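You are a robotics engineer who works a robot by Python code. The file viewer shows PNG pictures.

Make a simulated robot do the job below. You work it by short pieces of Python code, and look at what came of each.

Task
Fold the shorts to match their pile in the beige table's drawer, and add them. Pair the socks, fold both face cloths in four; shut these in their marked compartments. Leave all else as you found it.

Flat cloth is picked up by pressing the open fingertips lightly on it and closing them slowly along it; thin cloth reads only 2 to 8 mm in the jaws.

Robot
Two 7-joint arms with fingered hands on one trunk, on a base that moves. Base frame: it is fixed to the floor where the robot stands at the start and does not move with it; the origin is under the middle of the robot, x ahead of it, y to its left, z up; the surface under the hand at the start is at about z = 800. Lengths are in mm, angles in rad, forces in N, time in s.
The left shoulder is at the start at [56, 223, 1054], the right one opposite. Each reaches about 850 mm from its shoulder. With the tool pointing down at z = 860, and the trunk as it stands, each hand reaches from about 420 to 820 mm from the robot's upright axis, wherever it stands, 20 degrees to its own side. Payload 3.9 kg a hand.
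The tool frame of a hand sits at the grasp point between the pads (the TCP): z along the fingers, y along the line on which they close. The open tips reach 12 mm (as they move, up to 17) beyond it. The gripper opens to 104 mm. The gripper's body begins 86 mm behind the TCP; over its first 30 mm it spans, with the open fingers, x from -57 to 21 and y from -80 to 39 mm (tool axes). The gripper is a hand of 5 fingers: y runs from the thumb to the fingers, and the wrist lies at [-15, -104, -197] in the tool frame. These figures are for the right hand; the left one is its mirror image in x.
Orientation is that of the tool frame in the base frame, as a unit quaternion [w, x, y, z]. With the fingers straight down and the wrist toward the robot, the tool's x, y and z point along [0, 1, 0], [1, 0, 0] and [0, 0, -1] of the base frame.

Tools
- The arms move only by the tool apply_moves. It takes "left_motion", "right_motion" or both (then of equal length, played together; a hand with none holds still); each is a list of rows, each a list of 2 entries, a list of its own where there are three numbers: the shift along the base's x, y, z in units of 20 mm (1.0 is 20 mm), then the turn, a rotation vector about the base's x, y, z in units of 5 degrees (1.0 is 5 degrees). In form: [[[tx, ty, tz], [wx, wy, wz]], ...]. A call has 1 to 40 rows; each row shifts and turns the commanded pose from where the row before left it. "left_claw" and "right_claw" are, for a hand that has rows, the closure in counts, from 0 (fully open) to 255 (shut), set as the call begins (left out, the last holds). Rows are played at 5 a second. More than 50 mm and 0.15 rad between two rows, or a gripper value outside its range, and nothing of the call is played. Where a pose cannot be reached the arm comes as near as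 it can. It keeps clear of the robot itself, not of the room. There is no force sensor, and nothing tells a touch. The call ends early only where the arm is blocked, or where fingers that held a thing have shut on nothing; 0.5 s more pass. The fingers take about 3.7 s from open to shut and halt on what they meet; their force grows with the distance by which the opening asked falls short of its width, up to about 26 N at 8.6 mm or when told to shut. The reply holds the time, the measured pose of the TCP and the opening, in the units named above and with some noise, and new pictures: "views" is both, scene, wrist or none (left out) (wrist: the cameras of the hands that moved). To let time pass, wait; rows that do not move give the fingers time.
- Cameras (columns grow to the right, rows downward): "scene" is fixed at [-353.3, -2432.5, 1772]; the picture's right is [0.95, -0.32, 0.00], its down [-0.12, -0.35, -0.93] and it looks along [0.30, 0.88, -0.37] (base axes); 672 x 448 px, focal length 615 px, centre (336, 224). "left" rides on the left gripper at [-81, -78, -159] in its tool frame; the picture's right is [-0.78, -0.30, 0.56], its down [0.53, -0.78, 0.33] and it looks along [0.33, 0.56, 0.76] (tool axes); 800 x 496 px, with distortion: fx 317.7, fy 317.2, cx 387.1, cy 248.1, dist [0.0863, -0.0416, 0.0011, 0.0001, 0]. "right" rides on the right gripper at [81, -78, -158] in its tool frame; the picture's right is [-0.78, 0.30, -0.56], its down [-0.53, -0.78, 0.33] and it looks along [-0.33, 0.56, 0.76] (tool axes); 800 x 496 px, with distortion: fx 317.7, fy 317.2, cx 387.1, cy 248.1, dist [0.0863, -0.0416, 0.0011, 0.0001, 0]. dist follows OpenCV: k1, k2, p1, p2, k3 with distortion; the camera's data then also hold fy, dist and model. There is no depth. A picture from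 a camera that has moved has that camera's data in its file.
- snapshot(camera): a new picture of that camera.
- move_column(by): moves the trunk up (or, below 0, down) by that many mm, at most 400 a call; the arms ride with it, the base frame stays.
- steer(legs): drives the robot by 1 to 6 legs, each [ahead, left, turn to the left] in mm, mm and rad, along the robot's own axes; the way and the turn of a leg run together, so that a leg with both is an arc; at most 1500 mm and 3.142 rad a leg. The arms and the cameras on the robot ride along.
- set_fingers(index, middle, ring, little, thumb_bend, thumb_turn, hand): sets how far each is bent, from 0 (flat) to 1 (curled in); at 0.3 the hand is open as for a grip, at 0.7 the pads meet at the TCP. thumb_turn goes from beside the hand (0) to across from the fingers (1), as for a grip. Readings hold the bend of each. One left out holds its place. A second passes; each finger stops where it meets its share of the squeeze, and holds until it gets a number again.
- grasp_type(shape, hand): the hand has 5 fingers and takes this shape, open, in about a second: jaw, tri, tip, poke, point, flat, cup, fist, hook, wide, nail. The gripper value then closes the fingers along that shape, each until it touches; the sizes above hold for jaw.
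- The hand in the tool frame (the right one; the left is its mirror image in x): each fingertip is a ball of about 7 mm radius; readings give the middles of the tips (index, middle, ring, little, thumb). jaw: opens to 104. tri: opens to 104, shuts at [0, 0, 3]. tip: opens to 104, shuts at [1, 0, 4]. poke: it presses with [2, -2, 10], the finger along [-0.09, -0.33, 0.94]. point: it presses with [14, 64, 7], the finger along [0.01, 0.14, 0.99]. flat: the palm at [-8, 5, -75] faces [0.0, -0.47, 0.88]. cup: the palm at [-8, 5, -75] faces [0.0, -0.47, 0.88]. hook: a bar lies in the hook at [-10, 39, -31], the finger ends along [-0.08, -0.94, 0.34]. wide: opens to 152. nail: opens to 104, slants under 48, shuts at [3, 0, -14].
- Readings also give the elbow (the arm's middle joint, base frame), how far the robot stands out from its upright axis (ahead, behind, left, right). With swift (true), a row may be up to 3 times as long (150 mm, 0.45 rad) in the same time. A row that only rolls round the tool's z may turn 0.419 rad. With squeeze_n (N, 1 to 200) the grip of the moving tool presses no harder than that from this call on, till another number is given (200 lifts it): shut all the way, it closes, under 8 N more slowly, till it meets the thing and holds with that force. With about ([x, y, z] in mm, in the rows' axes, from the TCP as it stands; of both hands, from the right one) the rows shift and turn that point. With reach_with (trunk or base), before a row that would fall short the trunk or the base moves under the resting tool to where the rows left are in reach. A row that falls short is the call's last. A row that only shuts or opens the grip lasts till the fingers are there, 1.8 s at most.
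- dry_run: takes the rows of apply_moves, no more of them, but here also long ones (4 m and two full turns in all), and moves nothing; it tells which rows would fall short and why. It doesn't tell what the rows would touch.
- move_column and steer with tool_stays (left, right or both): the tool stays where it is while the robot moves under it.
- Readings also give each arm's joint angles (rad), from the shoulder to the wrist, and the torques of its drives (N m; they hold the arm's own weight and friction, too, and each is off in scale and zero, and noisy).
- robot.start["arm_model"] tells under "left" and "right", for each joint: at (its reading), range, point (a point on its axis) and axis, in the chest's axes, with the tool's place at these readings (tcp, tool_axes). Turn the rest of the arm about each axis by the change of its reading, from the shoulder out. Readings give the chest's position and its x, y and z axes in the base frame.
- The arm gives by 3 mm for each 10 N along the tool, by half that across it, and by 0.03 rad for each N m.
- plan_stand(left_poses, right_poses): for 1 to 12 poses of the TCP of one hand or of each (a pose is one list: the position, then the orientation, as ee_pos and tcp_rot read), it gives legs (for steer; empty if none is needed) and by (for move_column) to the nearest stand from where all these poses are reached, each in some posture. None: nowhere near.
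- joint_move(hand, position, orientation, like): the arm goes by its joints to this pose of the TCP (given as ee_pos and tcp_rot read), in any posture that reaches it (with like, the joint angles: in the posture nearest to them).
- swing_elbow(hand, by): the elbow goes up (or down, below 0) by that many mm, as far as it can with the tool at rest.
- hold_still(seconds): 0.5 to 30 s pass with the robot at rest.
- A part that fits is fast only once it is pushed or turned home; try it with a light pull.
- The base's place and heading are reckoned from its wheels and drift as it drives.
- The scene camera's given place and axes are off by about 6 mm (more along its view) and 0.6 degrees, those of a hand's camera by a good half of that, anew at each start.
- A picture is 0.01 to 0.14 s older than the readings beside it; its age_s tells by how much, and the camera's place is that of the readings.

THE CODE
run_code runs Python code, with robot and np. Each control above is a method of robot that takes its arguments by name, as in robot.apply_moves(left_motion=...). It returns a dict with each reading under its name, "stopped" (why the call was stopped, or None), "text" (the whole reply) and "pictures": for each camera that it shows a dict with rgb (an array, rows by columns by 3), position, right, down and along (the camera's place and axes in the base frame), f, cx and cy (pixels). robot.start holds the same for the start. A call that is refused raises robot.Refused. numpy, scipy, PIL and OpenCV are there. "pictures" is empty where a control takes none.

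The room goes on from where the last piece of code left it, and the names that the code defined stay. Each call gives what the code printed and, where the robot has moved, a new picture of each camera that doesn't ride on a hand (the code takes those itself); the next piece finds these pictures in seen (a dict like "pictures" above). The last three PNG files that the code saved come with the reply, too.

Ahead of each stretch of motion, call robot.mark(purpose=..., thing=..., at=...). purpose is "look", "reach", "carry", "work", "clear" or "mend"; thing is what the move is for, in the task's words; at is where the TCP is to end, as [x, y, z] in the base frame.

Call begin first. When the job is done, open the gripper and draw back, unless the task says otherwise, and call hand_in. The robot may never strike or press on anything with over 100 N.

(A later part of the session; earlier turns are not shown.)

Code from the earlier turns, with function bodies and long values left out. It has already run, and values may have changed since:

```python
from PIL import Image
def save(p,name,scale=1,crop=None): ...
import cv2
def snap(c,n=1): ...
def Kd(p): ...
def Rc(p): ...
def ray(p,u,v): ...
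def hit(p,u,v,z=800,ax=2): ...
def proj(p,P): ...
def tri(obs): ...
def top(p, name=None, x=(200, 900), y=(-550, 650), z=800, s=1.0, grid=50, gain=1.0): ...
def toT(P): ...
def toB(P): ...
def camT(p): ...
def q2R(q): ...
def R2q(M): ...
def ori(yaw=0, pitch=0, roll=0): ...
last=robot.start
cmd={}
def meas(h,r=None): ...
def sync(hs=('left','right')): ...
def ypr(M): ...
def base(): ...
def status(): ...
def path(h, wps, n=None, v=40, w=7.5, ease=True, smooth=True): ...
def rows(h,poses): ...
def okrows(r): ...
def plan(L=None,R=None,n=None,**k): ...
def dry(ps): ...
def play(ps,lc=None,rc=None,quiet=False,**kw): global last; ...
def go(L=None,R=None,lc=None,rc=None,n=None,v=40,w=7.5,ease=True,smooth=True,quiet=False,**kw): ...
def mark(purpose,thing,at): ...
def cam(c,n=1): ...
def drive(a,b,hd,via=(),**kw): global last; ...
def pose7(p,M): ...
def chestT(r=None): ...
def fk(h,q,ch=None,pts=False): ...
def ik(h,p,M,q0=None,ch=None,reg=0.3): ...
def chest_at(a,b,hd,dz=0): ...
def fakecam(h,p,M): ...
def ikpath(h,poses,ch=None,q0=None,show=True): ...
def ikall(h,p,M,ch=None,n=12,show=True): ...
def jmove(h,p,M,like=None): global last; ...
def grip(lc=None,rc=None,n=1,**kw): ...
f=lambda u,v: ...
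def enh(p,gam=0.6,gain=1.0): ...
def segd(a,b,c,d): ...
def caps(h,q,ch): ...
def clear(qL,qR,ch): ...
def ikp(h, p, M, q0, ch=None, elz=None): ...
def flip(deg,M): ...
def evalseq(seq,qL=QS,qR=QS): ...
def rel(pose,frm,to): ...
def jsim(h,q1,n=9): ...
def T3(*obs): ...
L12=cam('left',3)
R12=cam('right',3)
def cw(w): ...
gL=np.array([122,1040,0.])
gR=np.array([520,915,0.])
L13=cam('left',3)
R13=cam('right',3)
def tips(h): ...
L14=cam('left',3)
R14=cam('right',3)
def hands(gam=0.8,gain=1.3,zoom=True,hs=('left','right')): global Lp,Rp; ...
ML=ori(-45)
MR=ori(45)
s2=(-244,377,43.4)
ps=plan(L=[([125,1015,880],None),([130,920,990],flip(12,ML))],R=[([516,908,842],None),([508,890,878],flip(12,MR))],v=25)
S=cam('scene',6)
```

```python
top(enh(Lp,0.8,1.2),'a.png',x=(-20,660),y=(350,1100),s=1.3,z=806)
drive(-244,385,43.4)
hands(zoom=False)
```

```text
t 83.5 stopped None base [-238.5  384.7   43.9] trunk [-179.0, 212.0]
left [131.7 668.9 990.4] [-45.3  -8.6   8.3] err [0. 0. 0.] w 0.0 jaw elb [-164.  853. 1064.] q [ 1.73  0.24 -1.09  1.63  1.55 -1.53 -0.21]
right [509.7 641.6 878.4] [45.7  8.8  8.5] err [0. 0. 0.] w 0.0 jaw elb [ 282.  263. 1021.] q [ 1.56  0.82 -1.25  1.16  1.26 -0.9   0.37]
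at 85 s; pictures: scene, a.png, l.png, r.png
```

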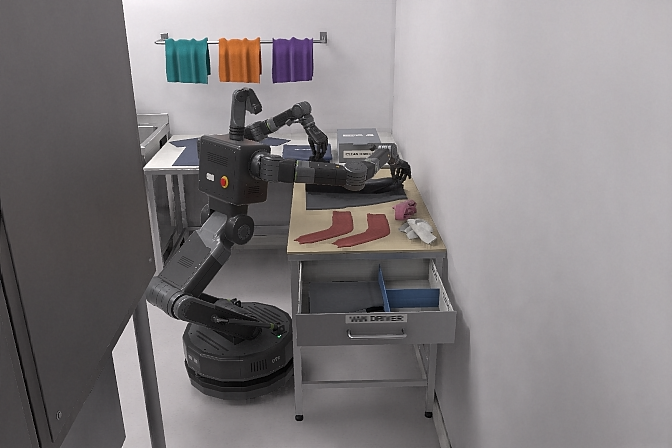

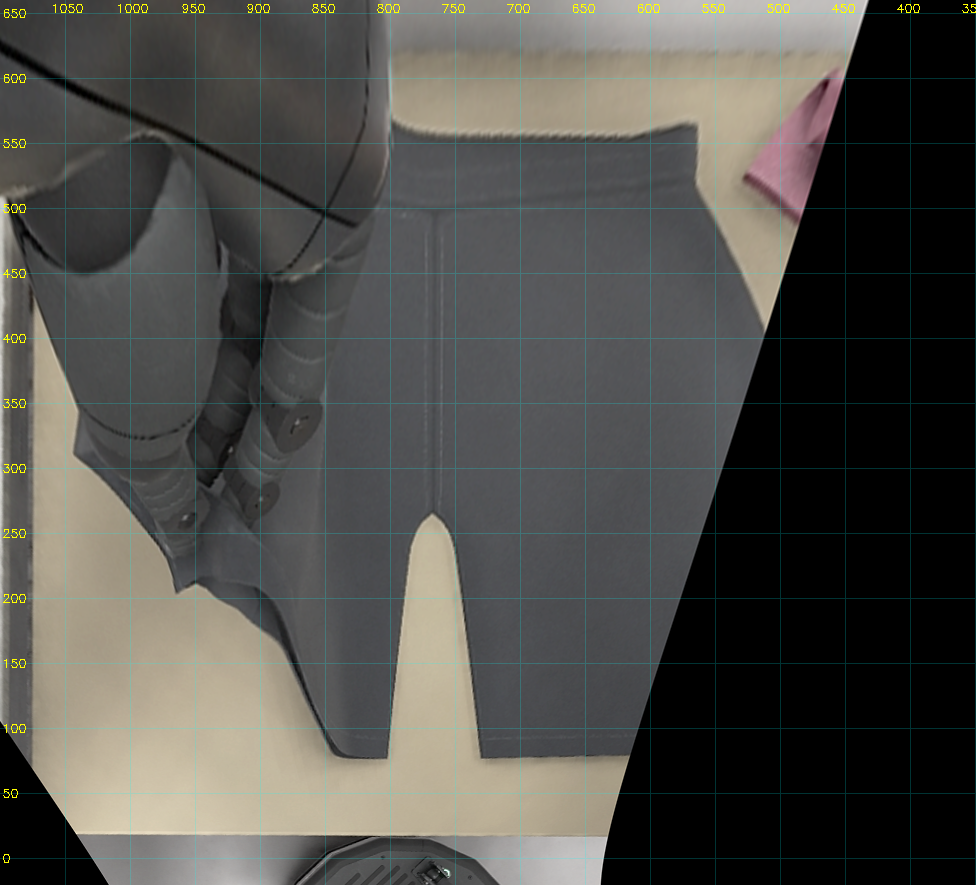

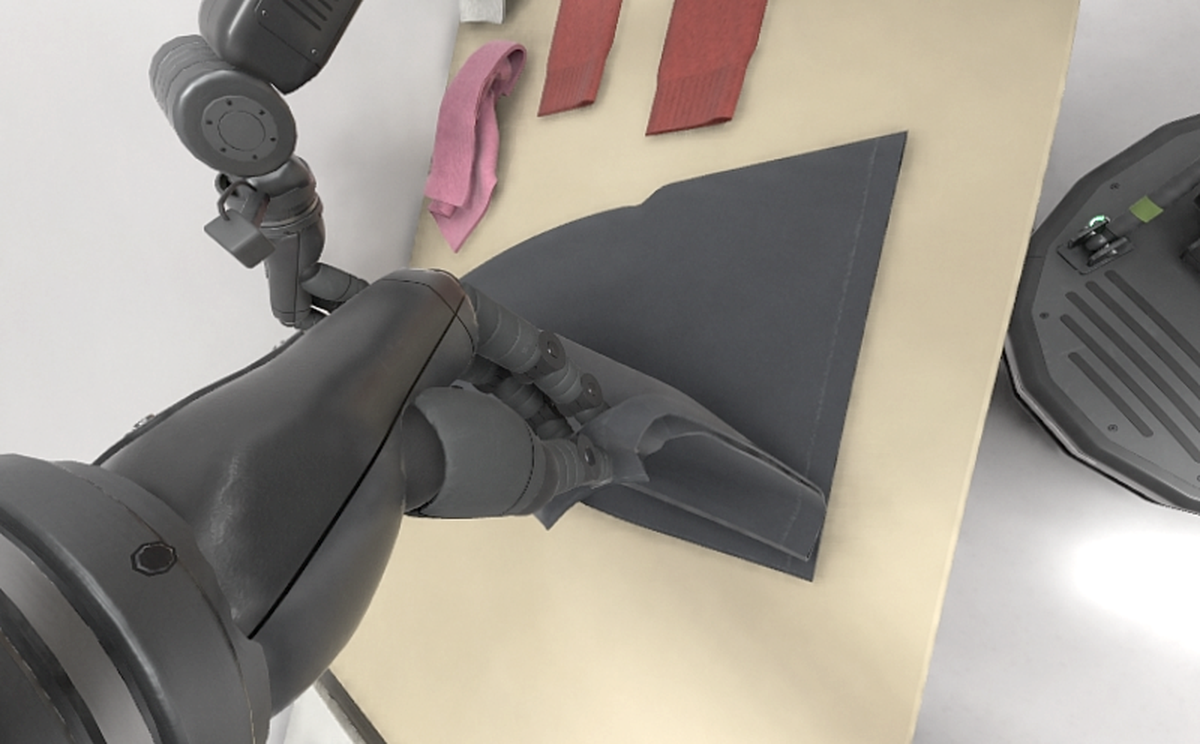

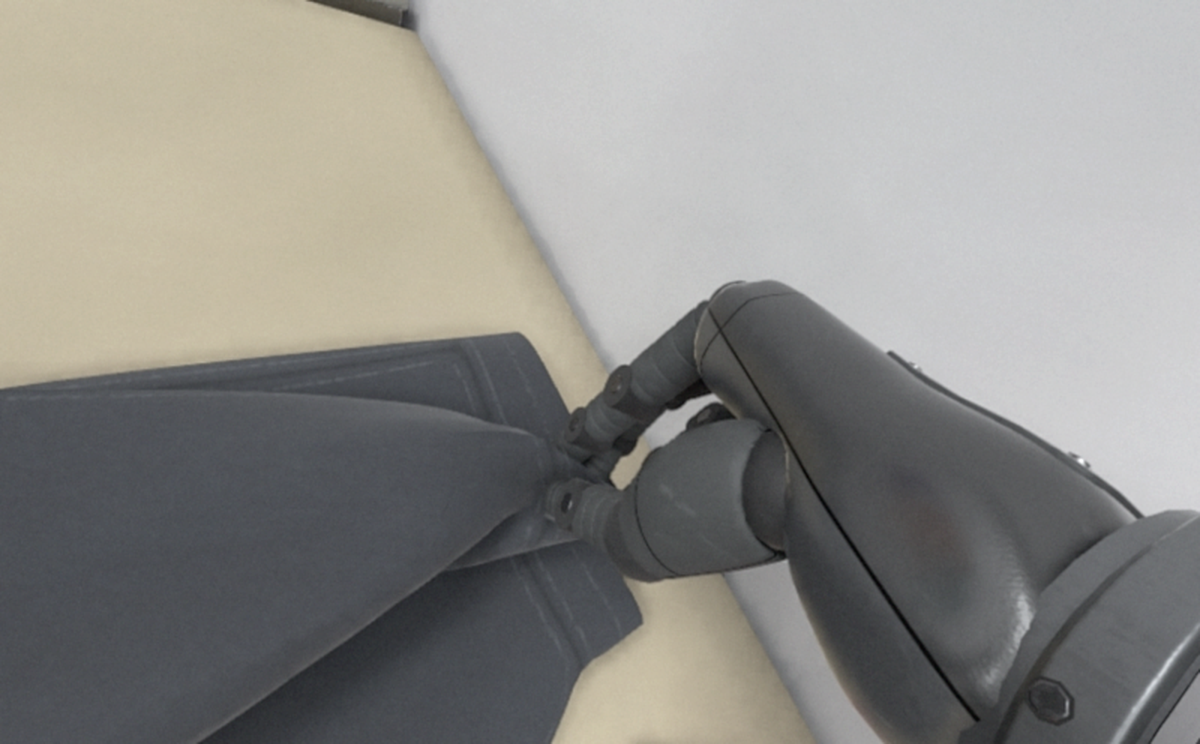

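```python
kw=dict(x=(-20,660),y=(300,1100),s=1.3,z=806)
top(enh(Lp,0.8,1.2),'a.png',**kw);top(enh(Rp,0.8,1.2),'b.png',**kw)
S=cam('scene',6); save(enh(S,0.7,1.2),'s.png',6,(270,110,450,240))
```

```text
at 87 s; pictures: a.png, b.png, s.png
```

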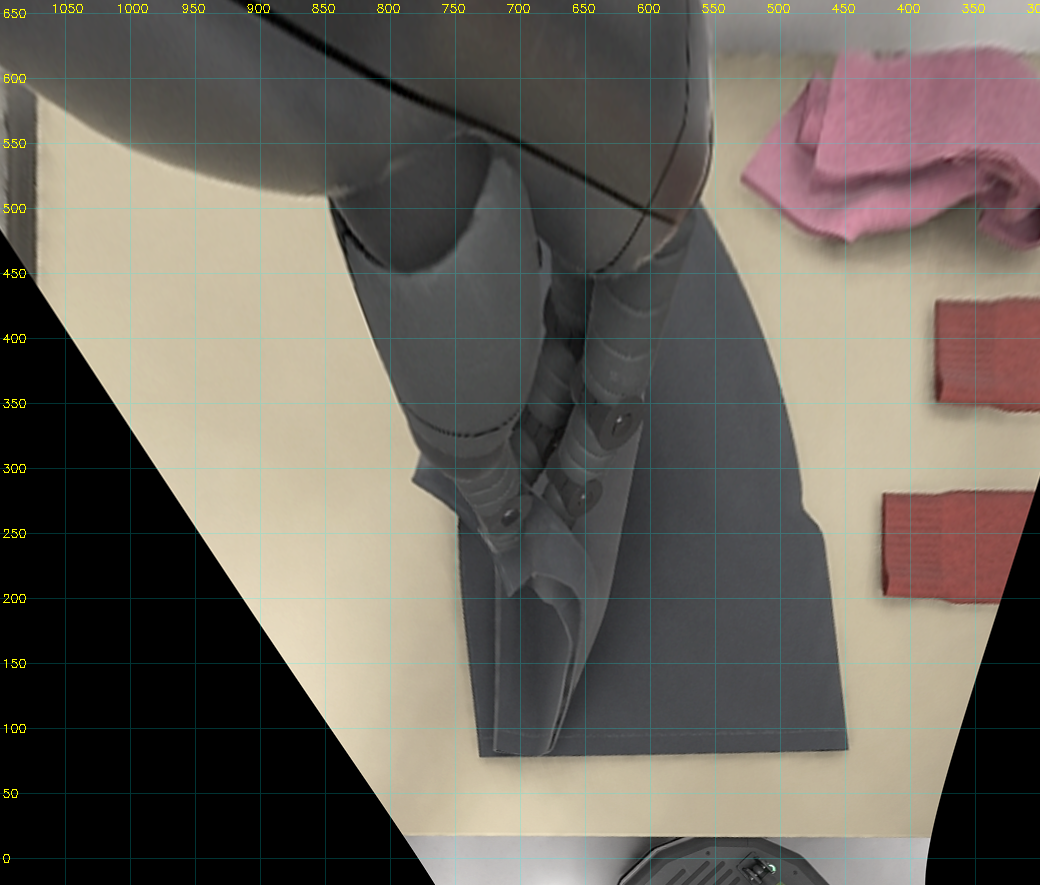

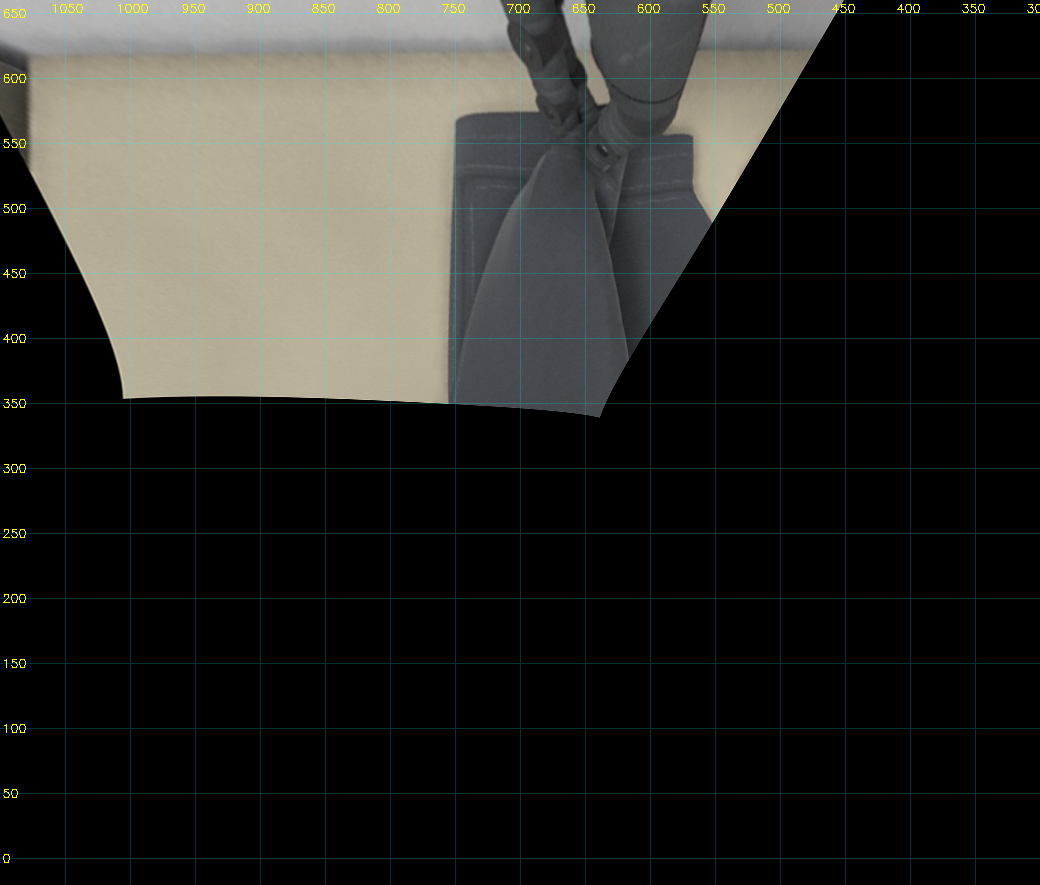

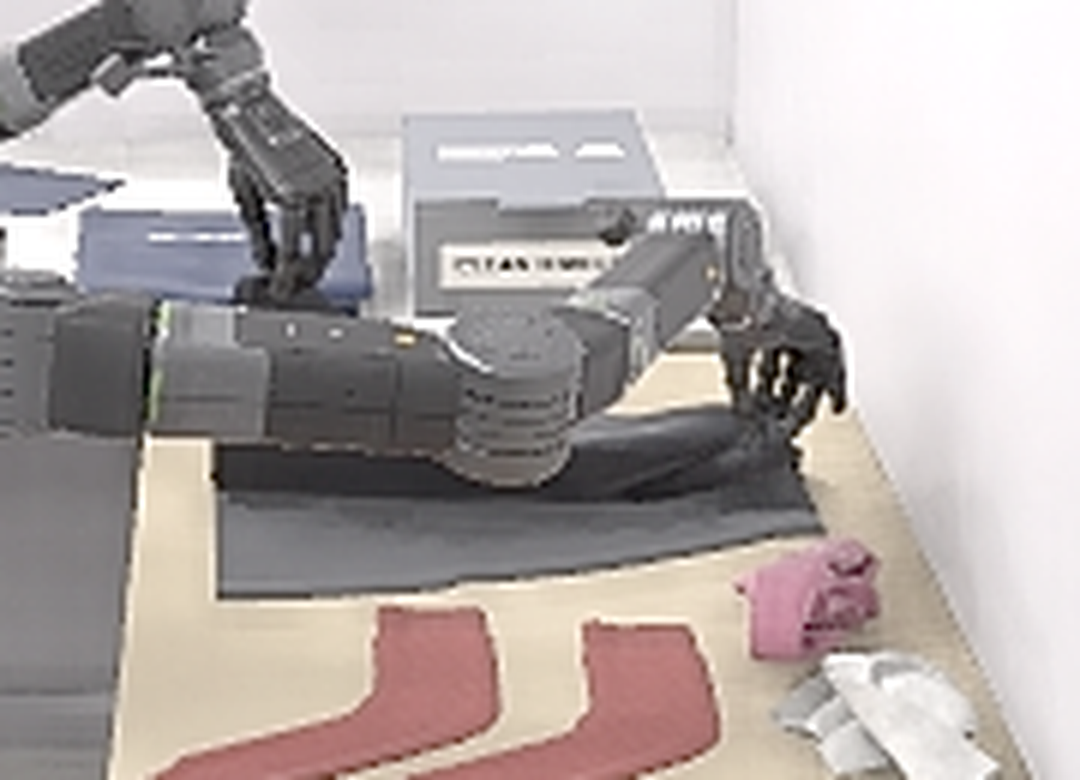

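```python
ps=plan(L=[([133,575,940],flip(28,ML)),([136,512,836],flip(45,ML))],R=[([510,640,866],flip(28,MR)),([510,640,838],flip(42,MR))],v=25); dry(ps)
play(ps)
hands(zoom=False)
```

```text
every row is in reach
left fingertips at the last pose, as now bent (base frame): [[422.0, 96.0, 823.0], [438.0, 102.0, 833.0], [446.0, 109.0, 850.0], [458.0, 104.0, 865.0], [422.0, 108.0, 836.0]]
right fingertips at the last pose, as now bent (base frame): [[819.0, 130.0, 839.0], [826.0, 119.0, 833.0], [833.0, 101.0, 825.0], [872.0, 95.0, 845.0], [808.0, 121.0, 830.0]]
t 92.5 stopped None base [-238.5  384.7   43.9] trunk [-179.0, 212.0]
left [135.8 512.2 836.5] [-54.9 -35.4  30.1] err [-0.2  0.2  0.5] w 0.0 jaw elb [ -50.  711. 1059.] q [ 1.74 -0.31 -1.64  1.69  1.06 -1.61  0.27]
right [510.2 640.3 837.6] [53.6 32.6 28.3] err [ 0.2  0.3 -0.4] w 0.0 jaw elb [261. 206. 951.] q [ 1.16  0.94 -1.02  1.24  1.67 -0.29  0.06]
at 94 s; pictures: scene, l.png, r.png
```

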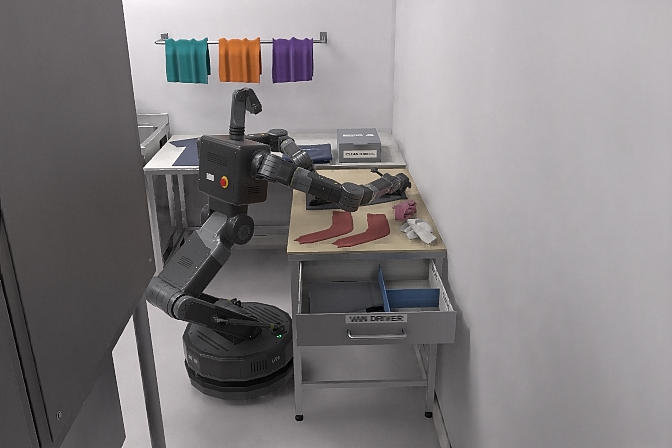

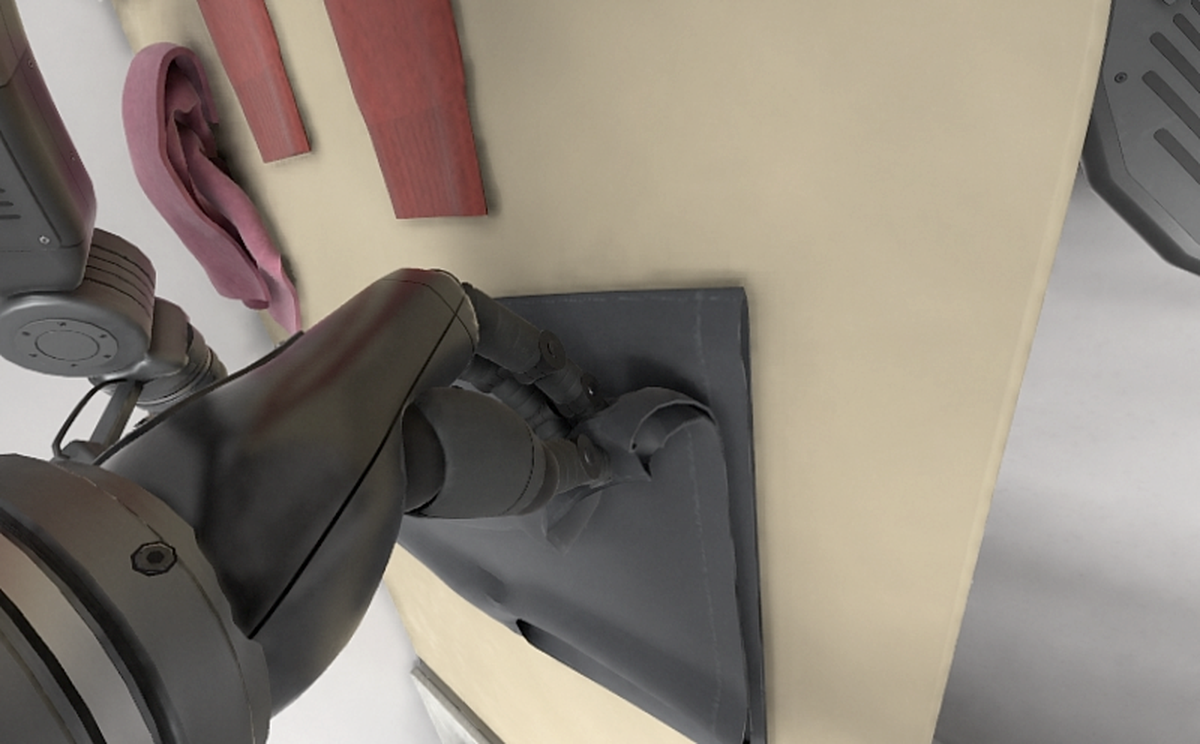

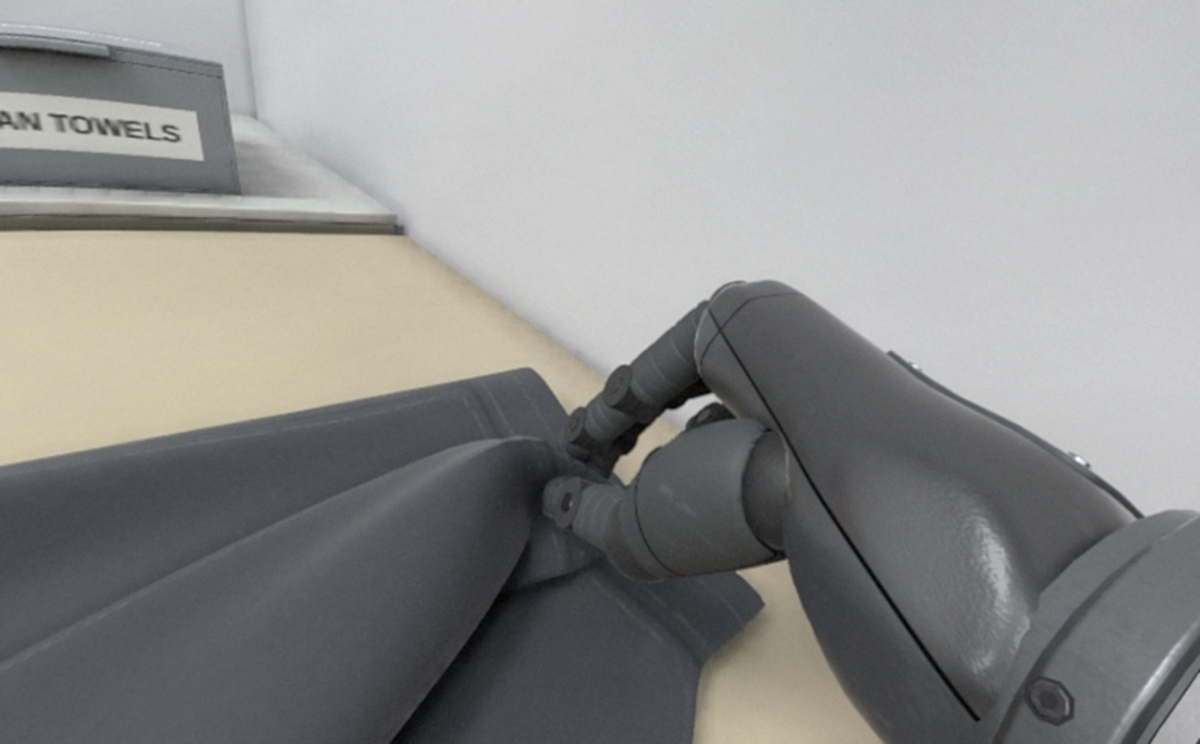

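```python
mark('clear','shorts',[470,570,950])
go(L=[([136,508,840],None)],R=[([510,636,841],None)],n=5,lc=cw(32),rc=cw(32),quiet=True)
ps=plan(L=[([136,470,880],flip(40,ML)),([130,500,960],ori(-25,0,0))],R=[([508,600,885],flip(35,MR)),([440,600,970],ori(50))],v=35); dry(ps)
play(ps)
hands(zoom=False)
```

```text
every row is in reach
left fingertips at the last pose, as now bent (base frame): [[428.0, 73.0, 957.0], [439.0, 85.0, 956.0], [450.0, 98.0, 961.0], [461.0, 107.0, 973.0], [396.0, 108.0, 957.0]]
right fingertips at the last pose, as now bent (base frame): [[756.0, 120.0, 966.0], [765.0, 106.0, 966.0], [775.0, 91.0, 970.0], [786.0, 81.0, 982.0], [720.0, 89.0, 967.0]]
t 98.9 stopped None base [-238.5  384.7   43.9] trunk [-179.0, 212.0]
left [129.7 501.2 960.9] [-25.2  -0.1   0. ] err [-0.3  1.2  0.9] w 33.0 jaw elb [-129.  810. 1135.] q [ 1.97  0.08 -1.44  1.87  1.44 -1.12  0.69]
right [439.6 601.1 970. ] [50.1  0.1 -0.1] err [-0.4  1.1 -0. ] w 33.0 jaw elb [ 283.  244. 1065.] q [ 1.74  0.88 -1.22  1.42  1.26 -1.33  0.4 ]
at 99 s; pictures: scene, l.png, r.png
```

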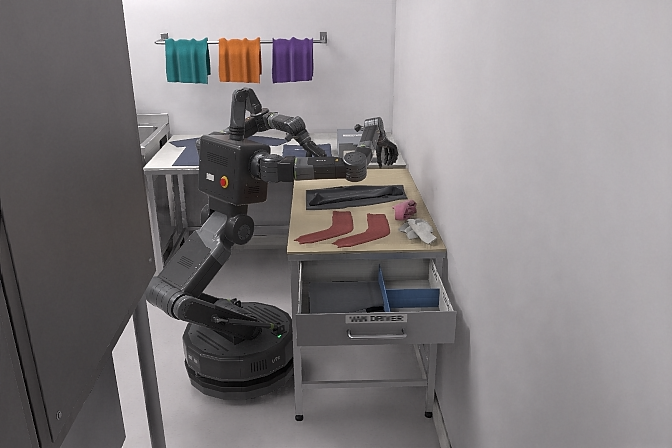

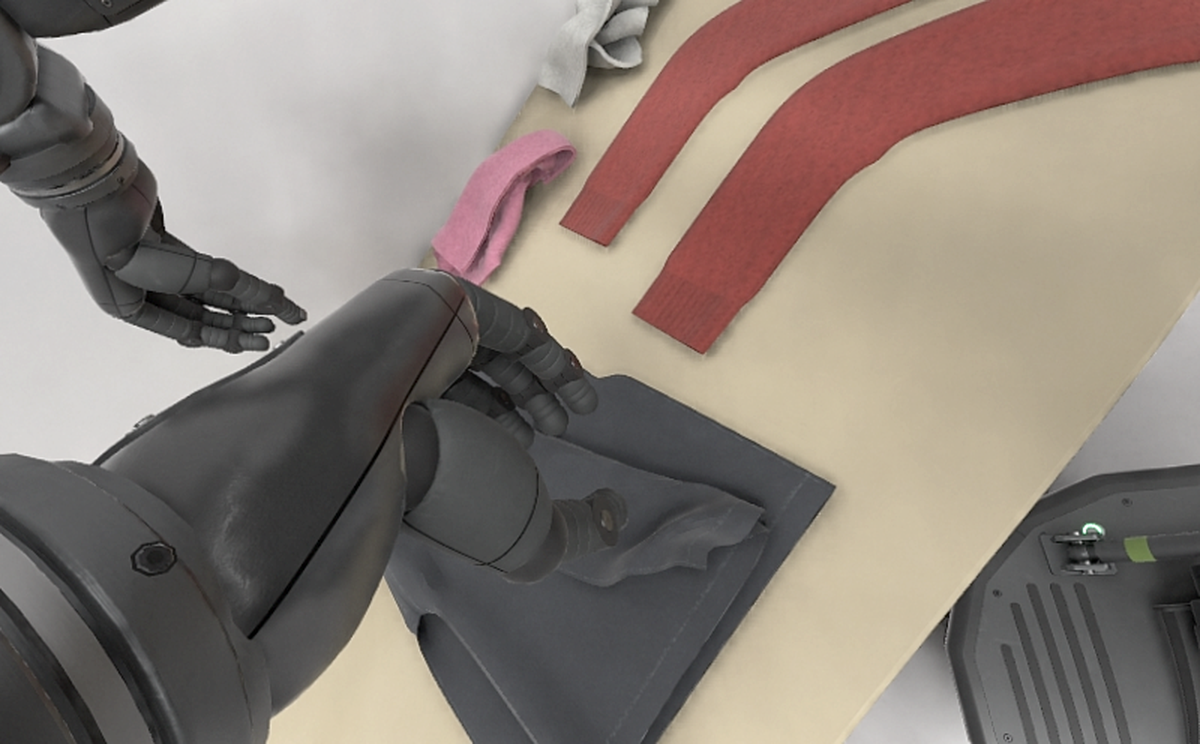

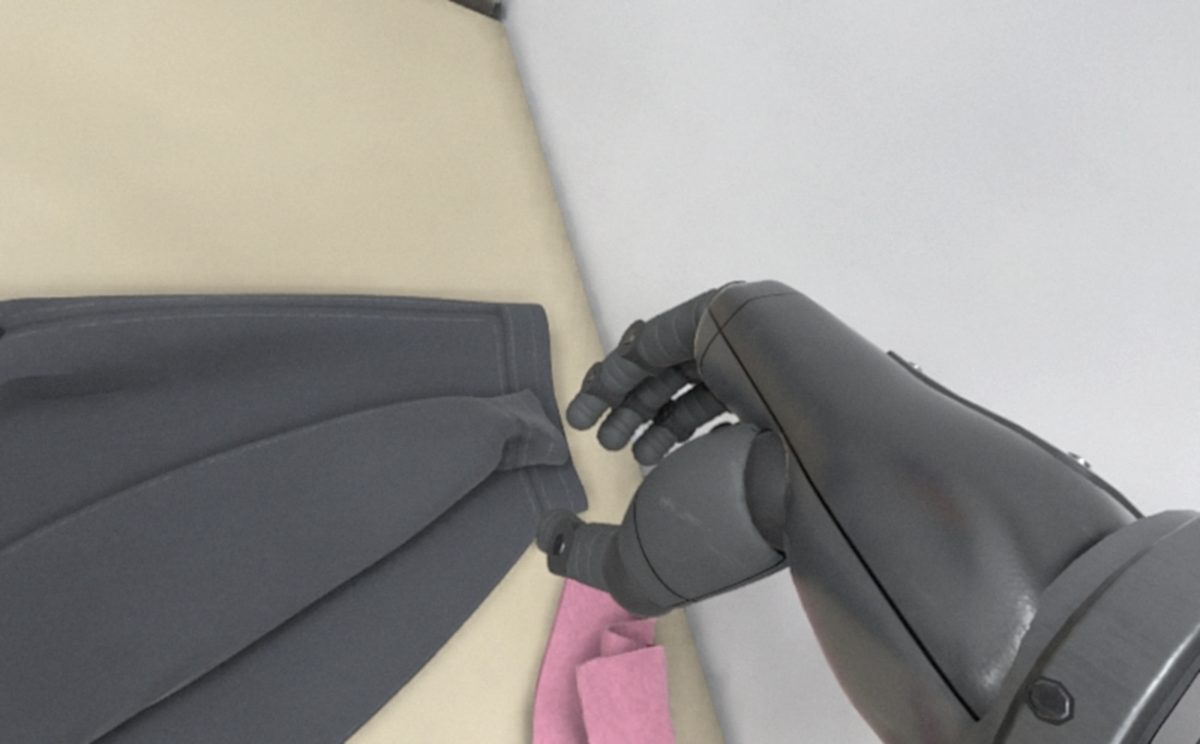

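```python
kw=dict(x=(20,620),y=(380,820),s=1.8,z=818)
Lp=cam('left',6);Rp=cam('right',6)
a=top(enh(Lp,0.9,1.7),None,**kw);b=top(enh(Rp,0.9,1.7),None,**kw); Image.fromarray(np.hstack([a,b])).save('a.png')
S=cam('scene',8); save(enh(S,0.7,1.4),'s.png',9,(295,170,425,225))
```

```text
at 99 s; pictures: a.png, s.png
```

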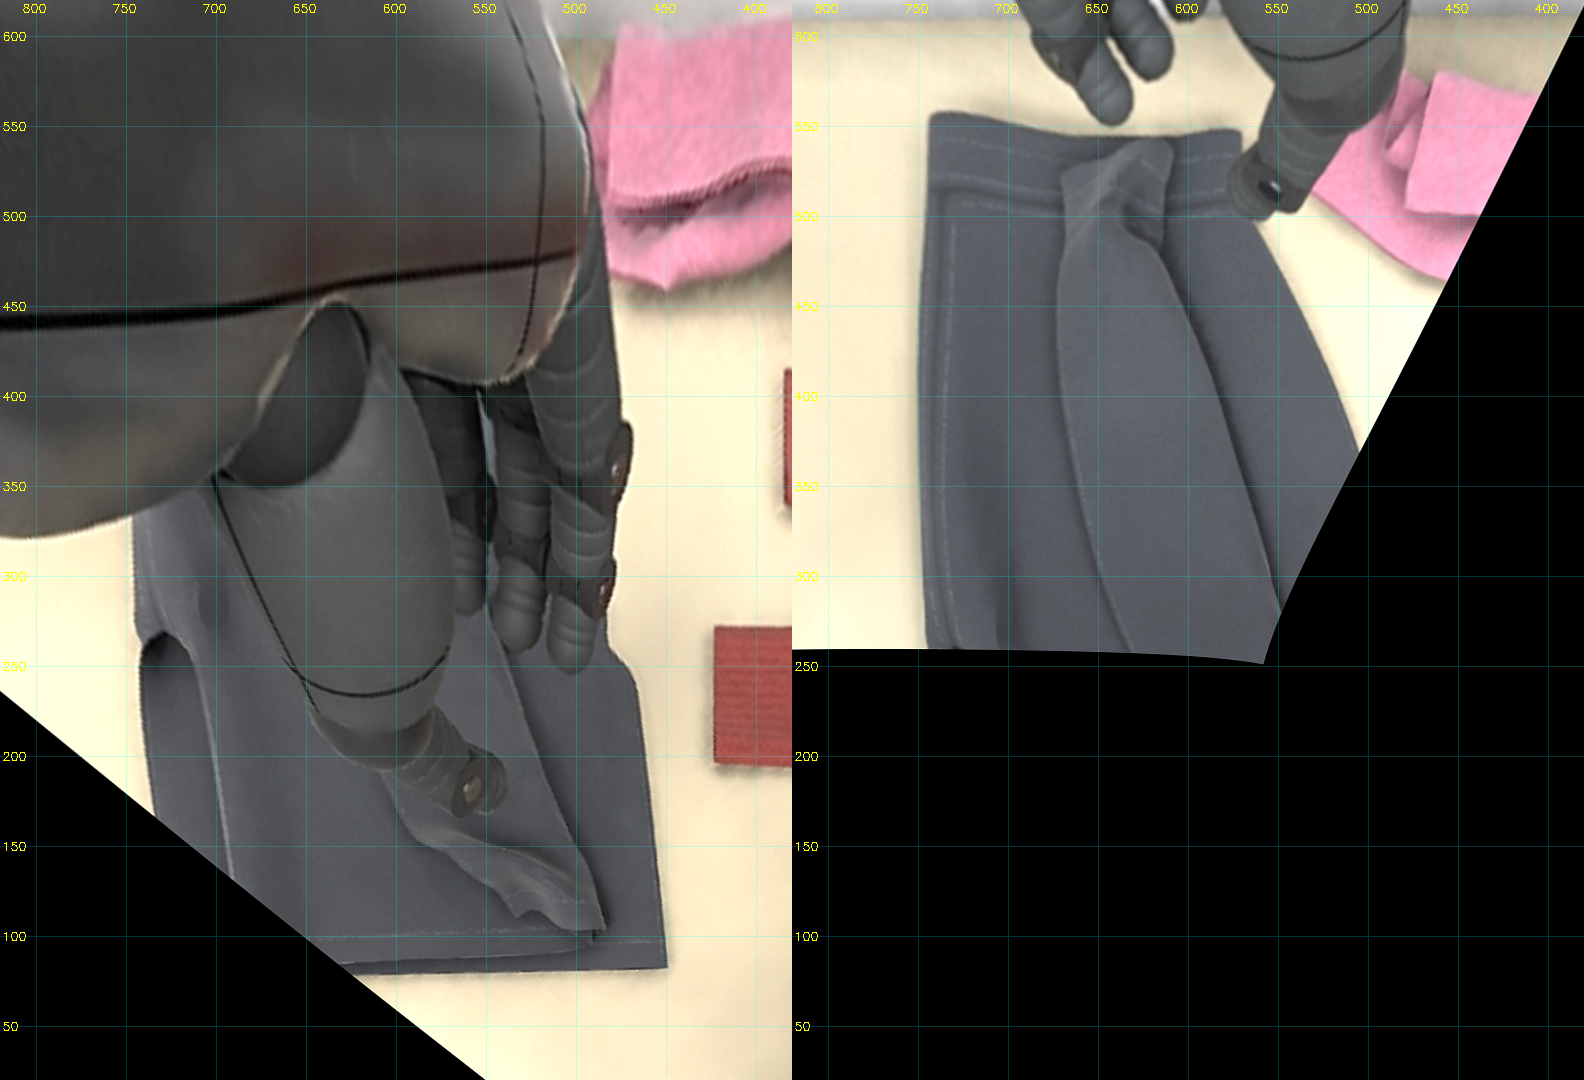

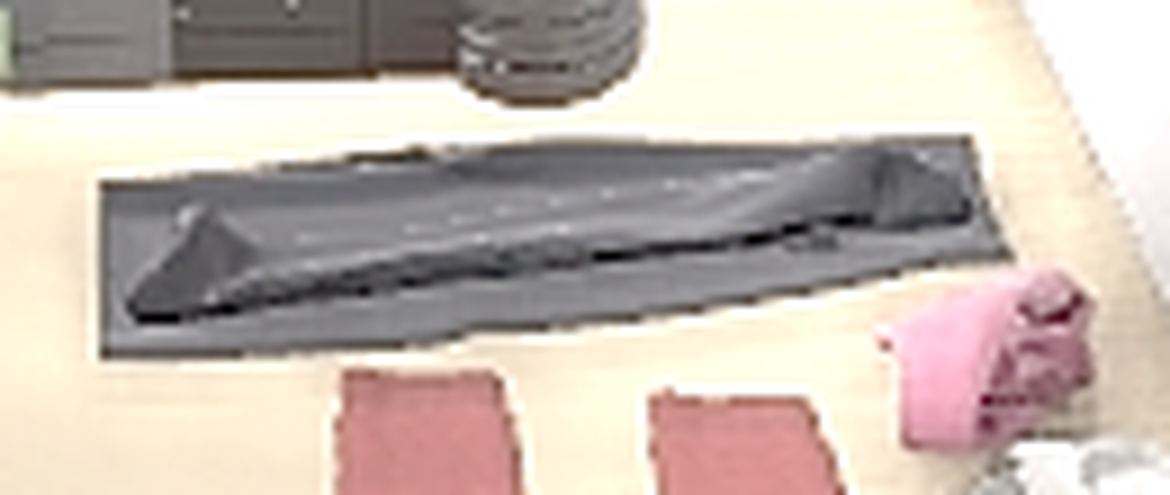

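```python
b0=tuple(base())
evalseq([(b0,([150,600,835],ori(-80,20)),([470,660,835],ori(75,-20))),
 (b0,([135,730,1090],ori(-80,0)),([470,740,1020],ori(75,10))),
 (b0,([135,560,1020],ori(-80,-25)),([470,620,970],ori(75,30))),
 (b0,([135,465,840],ori(-80,-50)),([470,555,840],ori(75,50)))],last['left_joint angles'],last['right_joint angles'])
```

```text
(np.float64(-238.5), np.float64(384.7), np.float64(43.9)) L 0 [ 1.5  0.2 -1.5  1.3  2.3 -1.2 -1.3] [-158.  841.  987.] R 2 [ 1.7  0.2 -1.1  0.1  1.3 -1.4 -0.6] [ 227.  450. 1054.] ((143, 'hand', 'up'), (265, 'Rfore'))
(np.float64(-238.5), np.float64(384.7), np.float64(43.9)) L 0 [ 2.   0.1 -1.3  0.8  2.3 -1.8 -1.2] [-142.  815. 1159.] R 0 [ 1.8  0.4 -1.   0.6  1.4 -1.2 -0.4] [ 254.  398. 1089.] ((160, 'hand', 'cam'), (234, 'Lfore'))
(np.float64(-238.5), np.float64(384.7), np.float64(43.9)) L 0 [ 2.1 -0.1 -1.5  1.2  2.1 -1.6 -0.7] [ -96.  744. 1185.] R 0 [ 1.4  1.  -0.9  1.4  1.7 -0.8 -0.4] [272. 195. 998.] ((135, 'hand', 'cam'), (166, 'Lcam'))
(np.float64(-238.5), np.float64(384.7), np.float64(43.9)) L 47 [ 1.7 -0.4 -1.6  1.4  1.5 -1.6 -0.4] [ -43.  693. 1059.] R 0 [ 0.7  1.1 -0.6  1.4  2.8 -0.4 -1.7] [221. 122. 924.] ((108, 'cam', 'up'), (101, 'Lcam'))
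at 99 s; pictures: none, as the robot has not moved
```

```python
Lq,Rq=Lp,Rp
ps=plan(L=[([135,610,890],ori(-70,15))],R=[([470,665,890],ori(62,-12))]); dry(ps)
mark('mend','shorts',[135,590,835])
play(ps,lc=cw(45),rc=cw(45))
hands(gam=0.9,gain=1.6,zoom=False)
```

```text
every row is in reach
left fingertips at the last pose, as now bent (base frame): [[445.0, 173.0, 894.0], [462.0, 174.0, 893.0], [479.0, 176.0, 897.0], [493.0, 178.0, 909.0], [448.0, 219.0, 881.0]]
right fingertips at the last pose, as now bent (base frame): [[798.0, 176.0, 881.0], [810.0, 164.0, 881.0], [823.0, 152.0, 885.0], [838.0, 146.0, 896.0], [771.0, 139.0, 892.0]]
t 101.5 stopped None base [-238.5  384.7   43.9] trunk [-179.0, 212.0]
left [134.7 610.3 890.7] [-70.   15.3  -0. ] err [-0.3  0.3  0.7] w 44.5 jaw elb [-185.  859.  990.] q [ 1.51  0.3  -1.26  1.54  2.01 -1.17 -0.87]
right [470.7 665.8 889.5] [ 62.1 -12.    0.1] err [ 0.7  0.8 -0.5] w 44.2 jaw elb [ 267.  369. 1057.] q [ 1.72  0.5  -1.27  0.72  1.4  -1.32 -0.12]
at 102 s; pictures: scene, l.png, r.png
```

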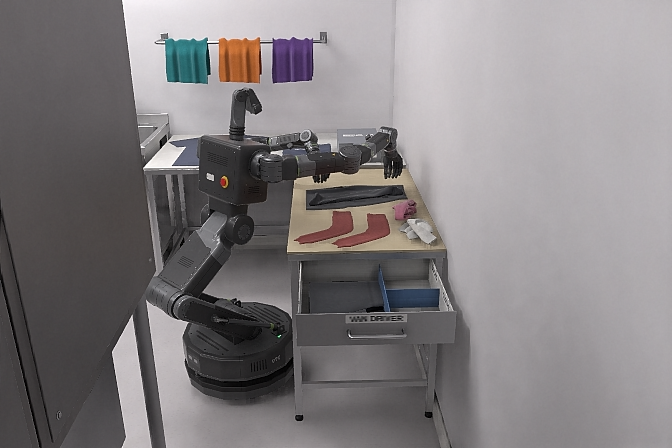

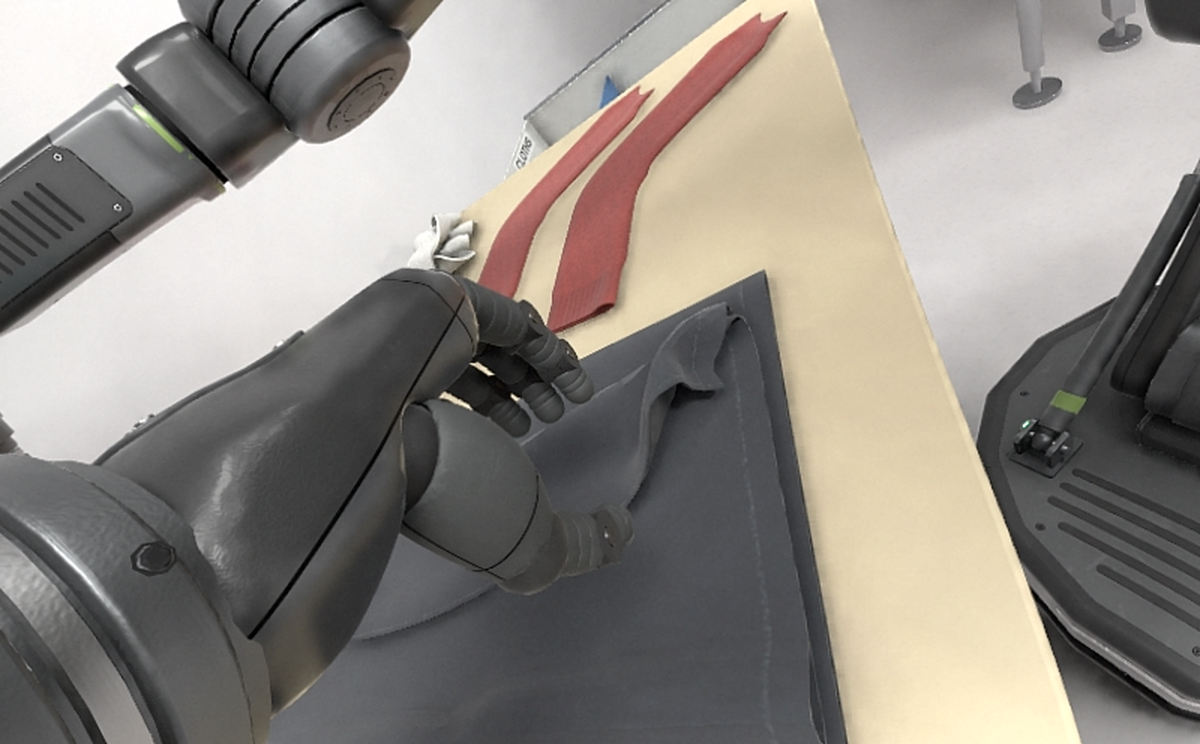

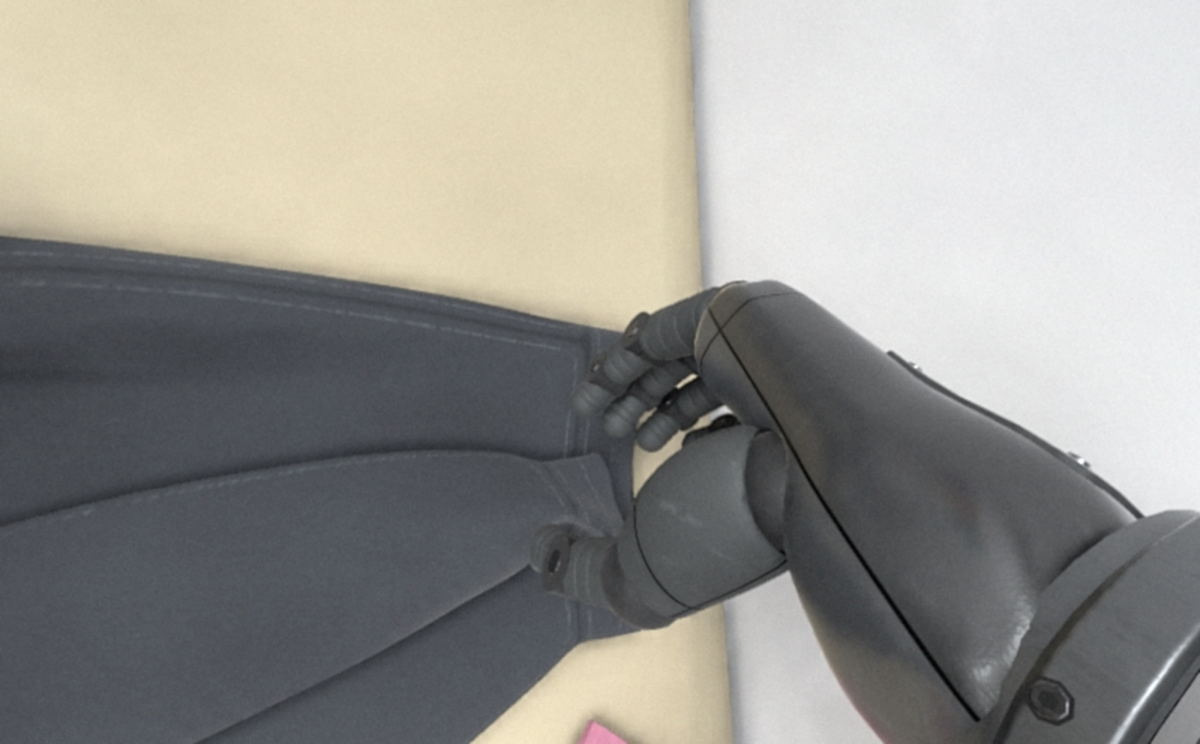

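```python
def zoom(p,box,s=4,gam=0.9,gain=1.7,step=20):
    im=Image.fromarray(enh(p,gam,gain)['rgb']).crop(box); im=np.array(im.resize((int(im.width*s),int(im.height*s)),Image.BICUBIC))
    for u in range(-(-box[0]//step)*step,box[2],step):
        c=int((u-box[0]+.5)*s); cv2.line(im,(c,0),(c,8),(255,255,0),1); cv2.putText(im,str(u),(c-12,20),0,0.38,(255,255,0),1)
    for v in range(-(-box[1]//step)*step,box[3],step):
        r=int((v-box[1]+.5)*s); cv2.line(im,(0,r),(8,r),(255,255,0),1); cv2.putText(im,str(v),(10,r+4),0,0.38,(255,255,0),1)
    for u in range(-(-box[0]//step)*step,box[2],step):
        for v in range(-(-box[1]//step)*step,box[3],step): cv2.circle(im,(int((u-box[0]+.5)*s),int((v-box[1]+.5)*s)),1,(0,255,255),-1)
    return im
def side(name,*ims):
    H=max(i.shape[0] for i in ims); Image.fromarray(np.hstack([np.pad(i,((0,H-i.shape[0]),(0,4),(0,0))) for i in ims])).save(name)
Lp=cam('left',6);Rp=cam('right',6)
side('a.png',zoom(Lq,(360,280,560,460)),zoom(Lp,(360,170,560,350)))
side('b.png',zoom(Rq,(250,190,450,370)),zoom(Rp,(270,250,470,430)))
```

```text
at 102 s; pictures: a.png, b.png
```

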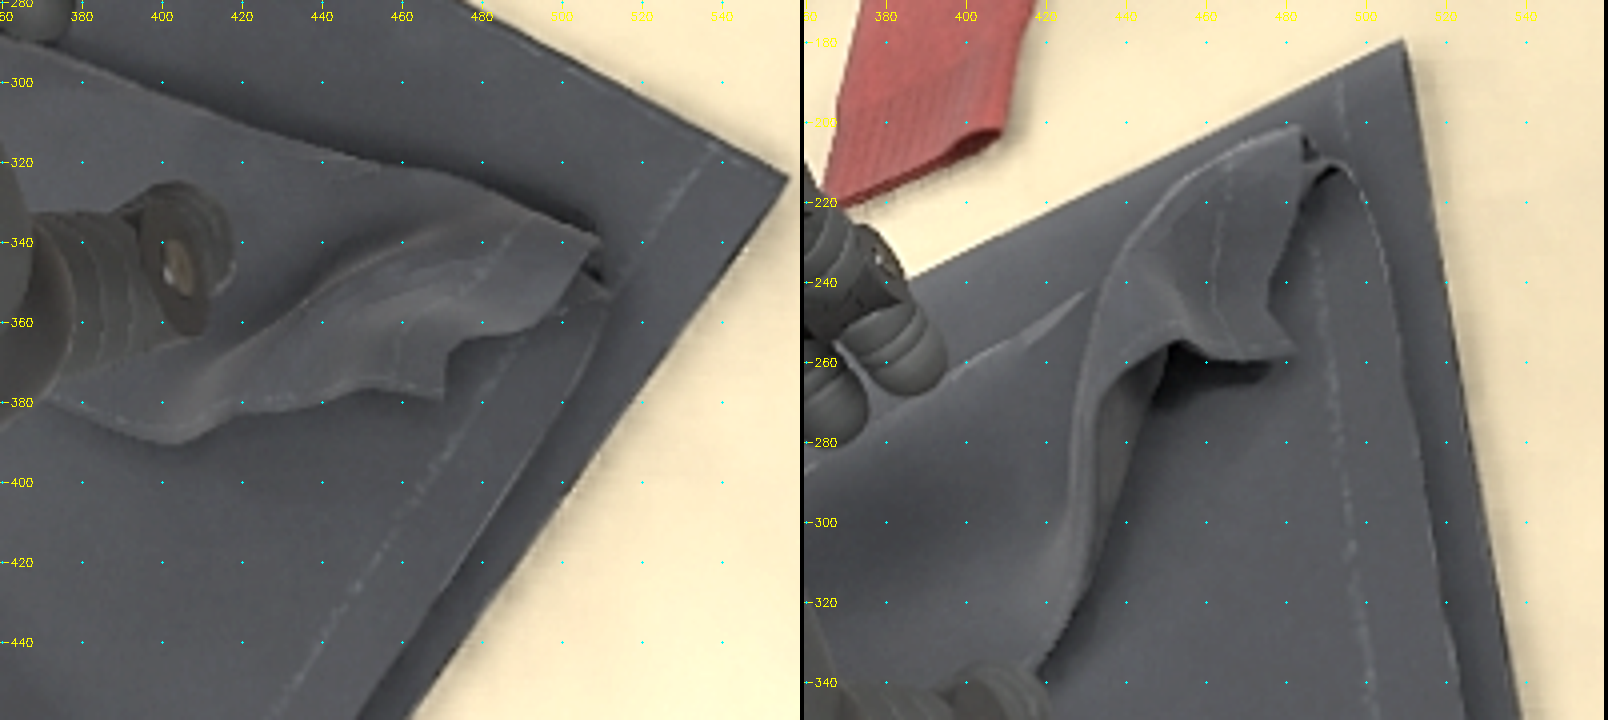

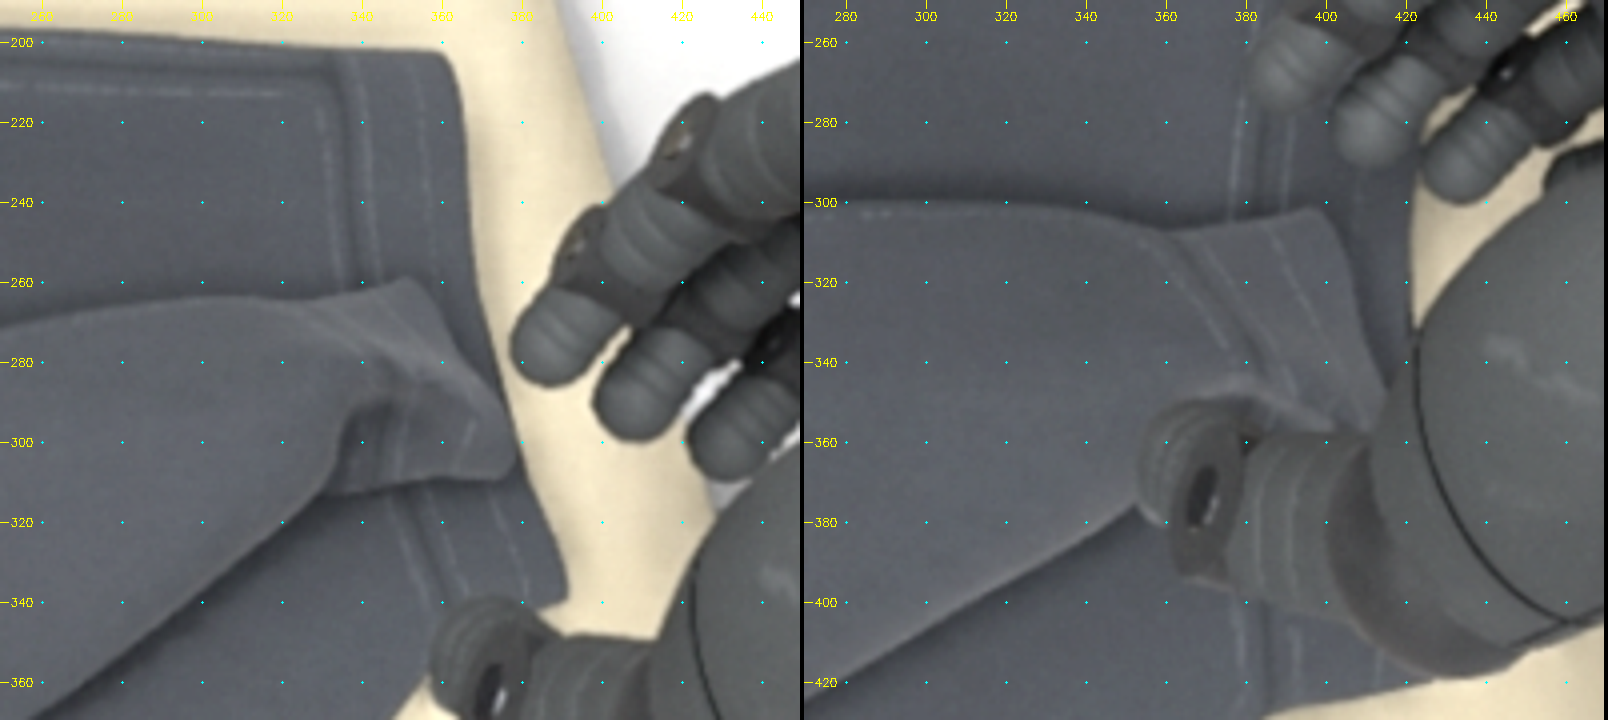

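```python
def T2(p,a,q,b):
    X,r=tri([(p,*a),(q,*b)]); return X.round(1),np.abs(r).max().round(1)
print('lower corner',T2(Lq,(556.5,324),Lp,(509.5,179.5)))
print('hem corner',T2(Lq,(470,379),Lp,(482,257.5)))
print('seam arch',T2(Lq,(449,376.5),Lp,(451,255)))
print('fold',T2(Lq,(509,339),Lp,(484,202)),T2(Lq,(512,354),Lp,(492,210)))
print('seam low',T2(Lq,(403,390),Lp,(424,328)))
print('waist corner',T2(Rq,(351,259),Rp,(397,301.5)),'band',T2(Rq,(325,265),Rp,(361,307)))
print('lower band',T2(Rq,(358.5,359),Rp,(385,427.5)), T2(Rq,(332,208),Rp,(392,223)))
```

```text
lower corner (array([ 83.2, 449.2, 808.3]), np.float64(1.9))
hem corner (array([110.3, 534.2, 814.2]), np.float64(1.6))
seam arch (array([122.4, 541.2, 836.9]), np.float64(2.8))
fold (array([101.6, 482.9, 824.5]), np.float64(1.3)) (array([ 95.2, 491.9, 820.5]), np.float64(0.2))
seam low (array([157.4, 590.4, 817.3]), np.float64(2.5))
waist corner (array([519.4, 670. , 822.1]), np.float64(0.7)) band (array([483. , 665.6, 827.4]), np.float64(1.1))
lower band (array([527.9, 558.3, 775.9]), np.float64(4.8)) (array([531.5, 748.9, 791.4]), np.float64(1.6))
at 102 s; pictures: none, as the robot has not moved
```

```python
ML=ori(-50,15);MR=ori(72,-12)
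ps=plan(L=[([140,560,858],ML),([143,555,831],ML)],R=[([486,663,855],MR),([488,659,829],MR)],v=18); dry(ps)
play(ps,rc=cw(36))
print(tips('left').round(),tips('right').round())
hands(gam=0.9,gain=1.6)
```

```text
every row is in reach
left fingertips at the last pose, as now bent (base frame): [[448.0, 113.0, 835.0], [464.0, 119.0, 836.0], [479.0, 126.0, 839.0], [492.0, 133.0, 852.0], [431.0, 167.0, 821.0]]
right fingertips at the last pose, as now bent (base frame): [[813.0, 171.0, 819.0], [828.0, 162.0, 819.0], [843.0, 154.0, 823.0], [858.0, 149.0, 834.0], [786.0, 120.0, 832.0]]
t 104.2 stopped None base [-238.5  384.7   43.9] trunk [-179.0, 212.0]
left [142.7 556.3 831.6] [-50.   15.3   0.2] err [-0.3  1.3  0.6] w 44.5 jaw elb [-191.  860.  977.] q [ 1.48  0.32 -1.46  1.8   1.54 -0.75 -0.26]
right [488.2 659.7 829.1] [ 72.3 -12.1   0. ] err [0.2 0.7 0.1] w 35.6 jaw elb [ 256.  393. 1033.] q [ 1.64  0.42 -1.22  0.48  1.45 -1.25 -0.49]
[[156. 530. 836.]
 [170. 540. 836.]
 [183. 553. 839.]
 [192. 562. 852.]
 [125. 577. 821.]] [[489. 684. 820.]
 [506. 679. 821.]
 [523. 676. 823.]
 [538. 675. 835.]
 [481. 635. 831.]]
at 104 s; pictures: scene, l.png, r.png
```

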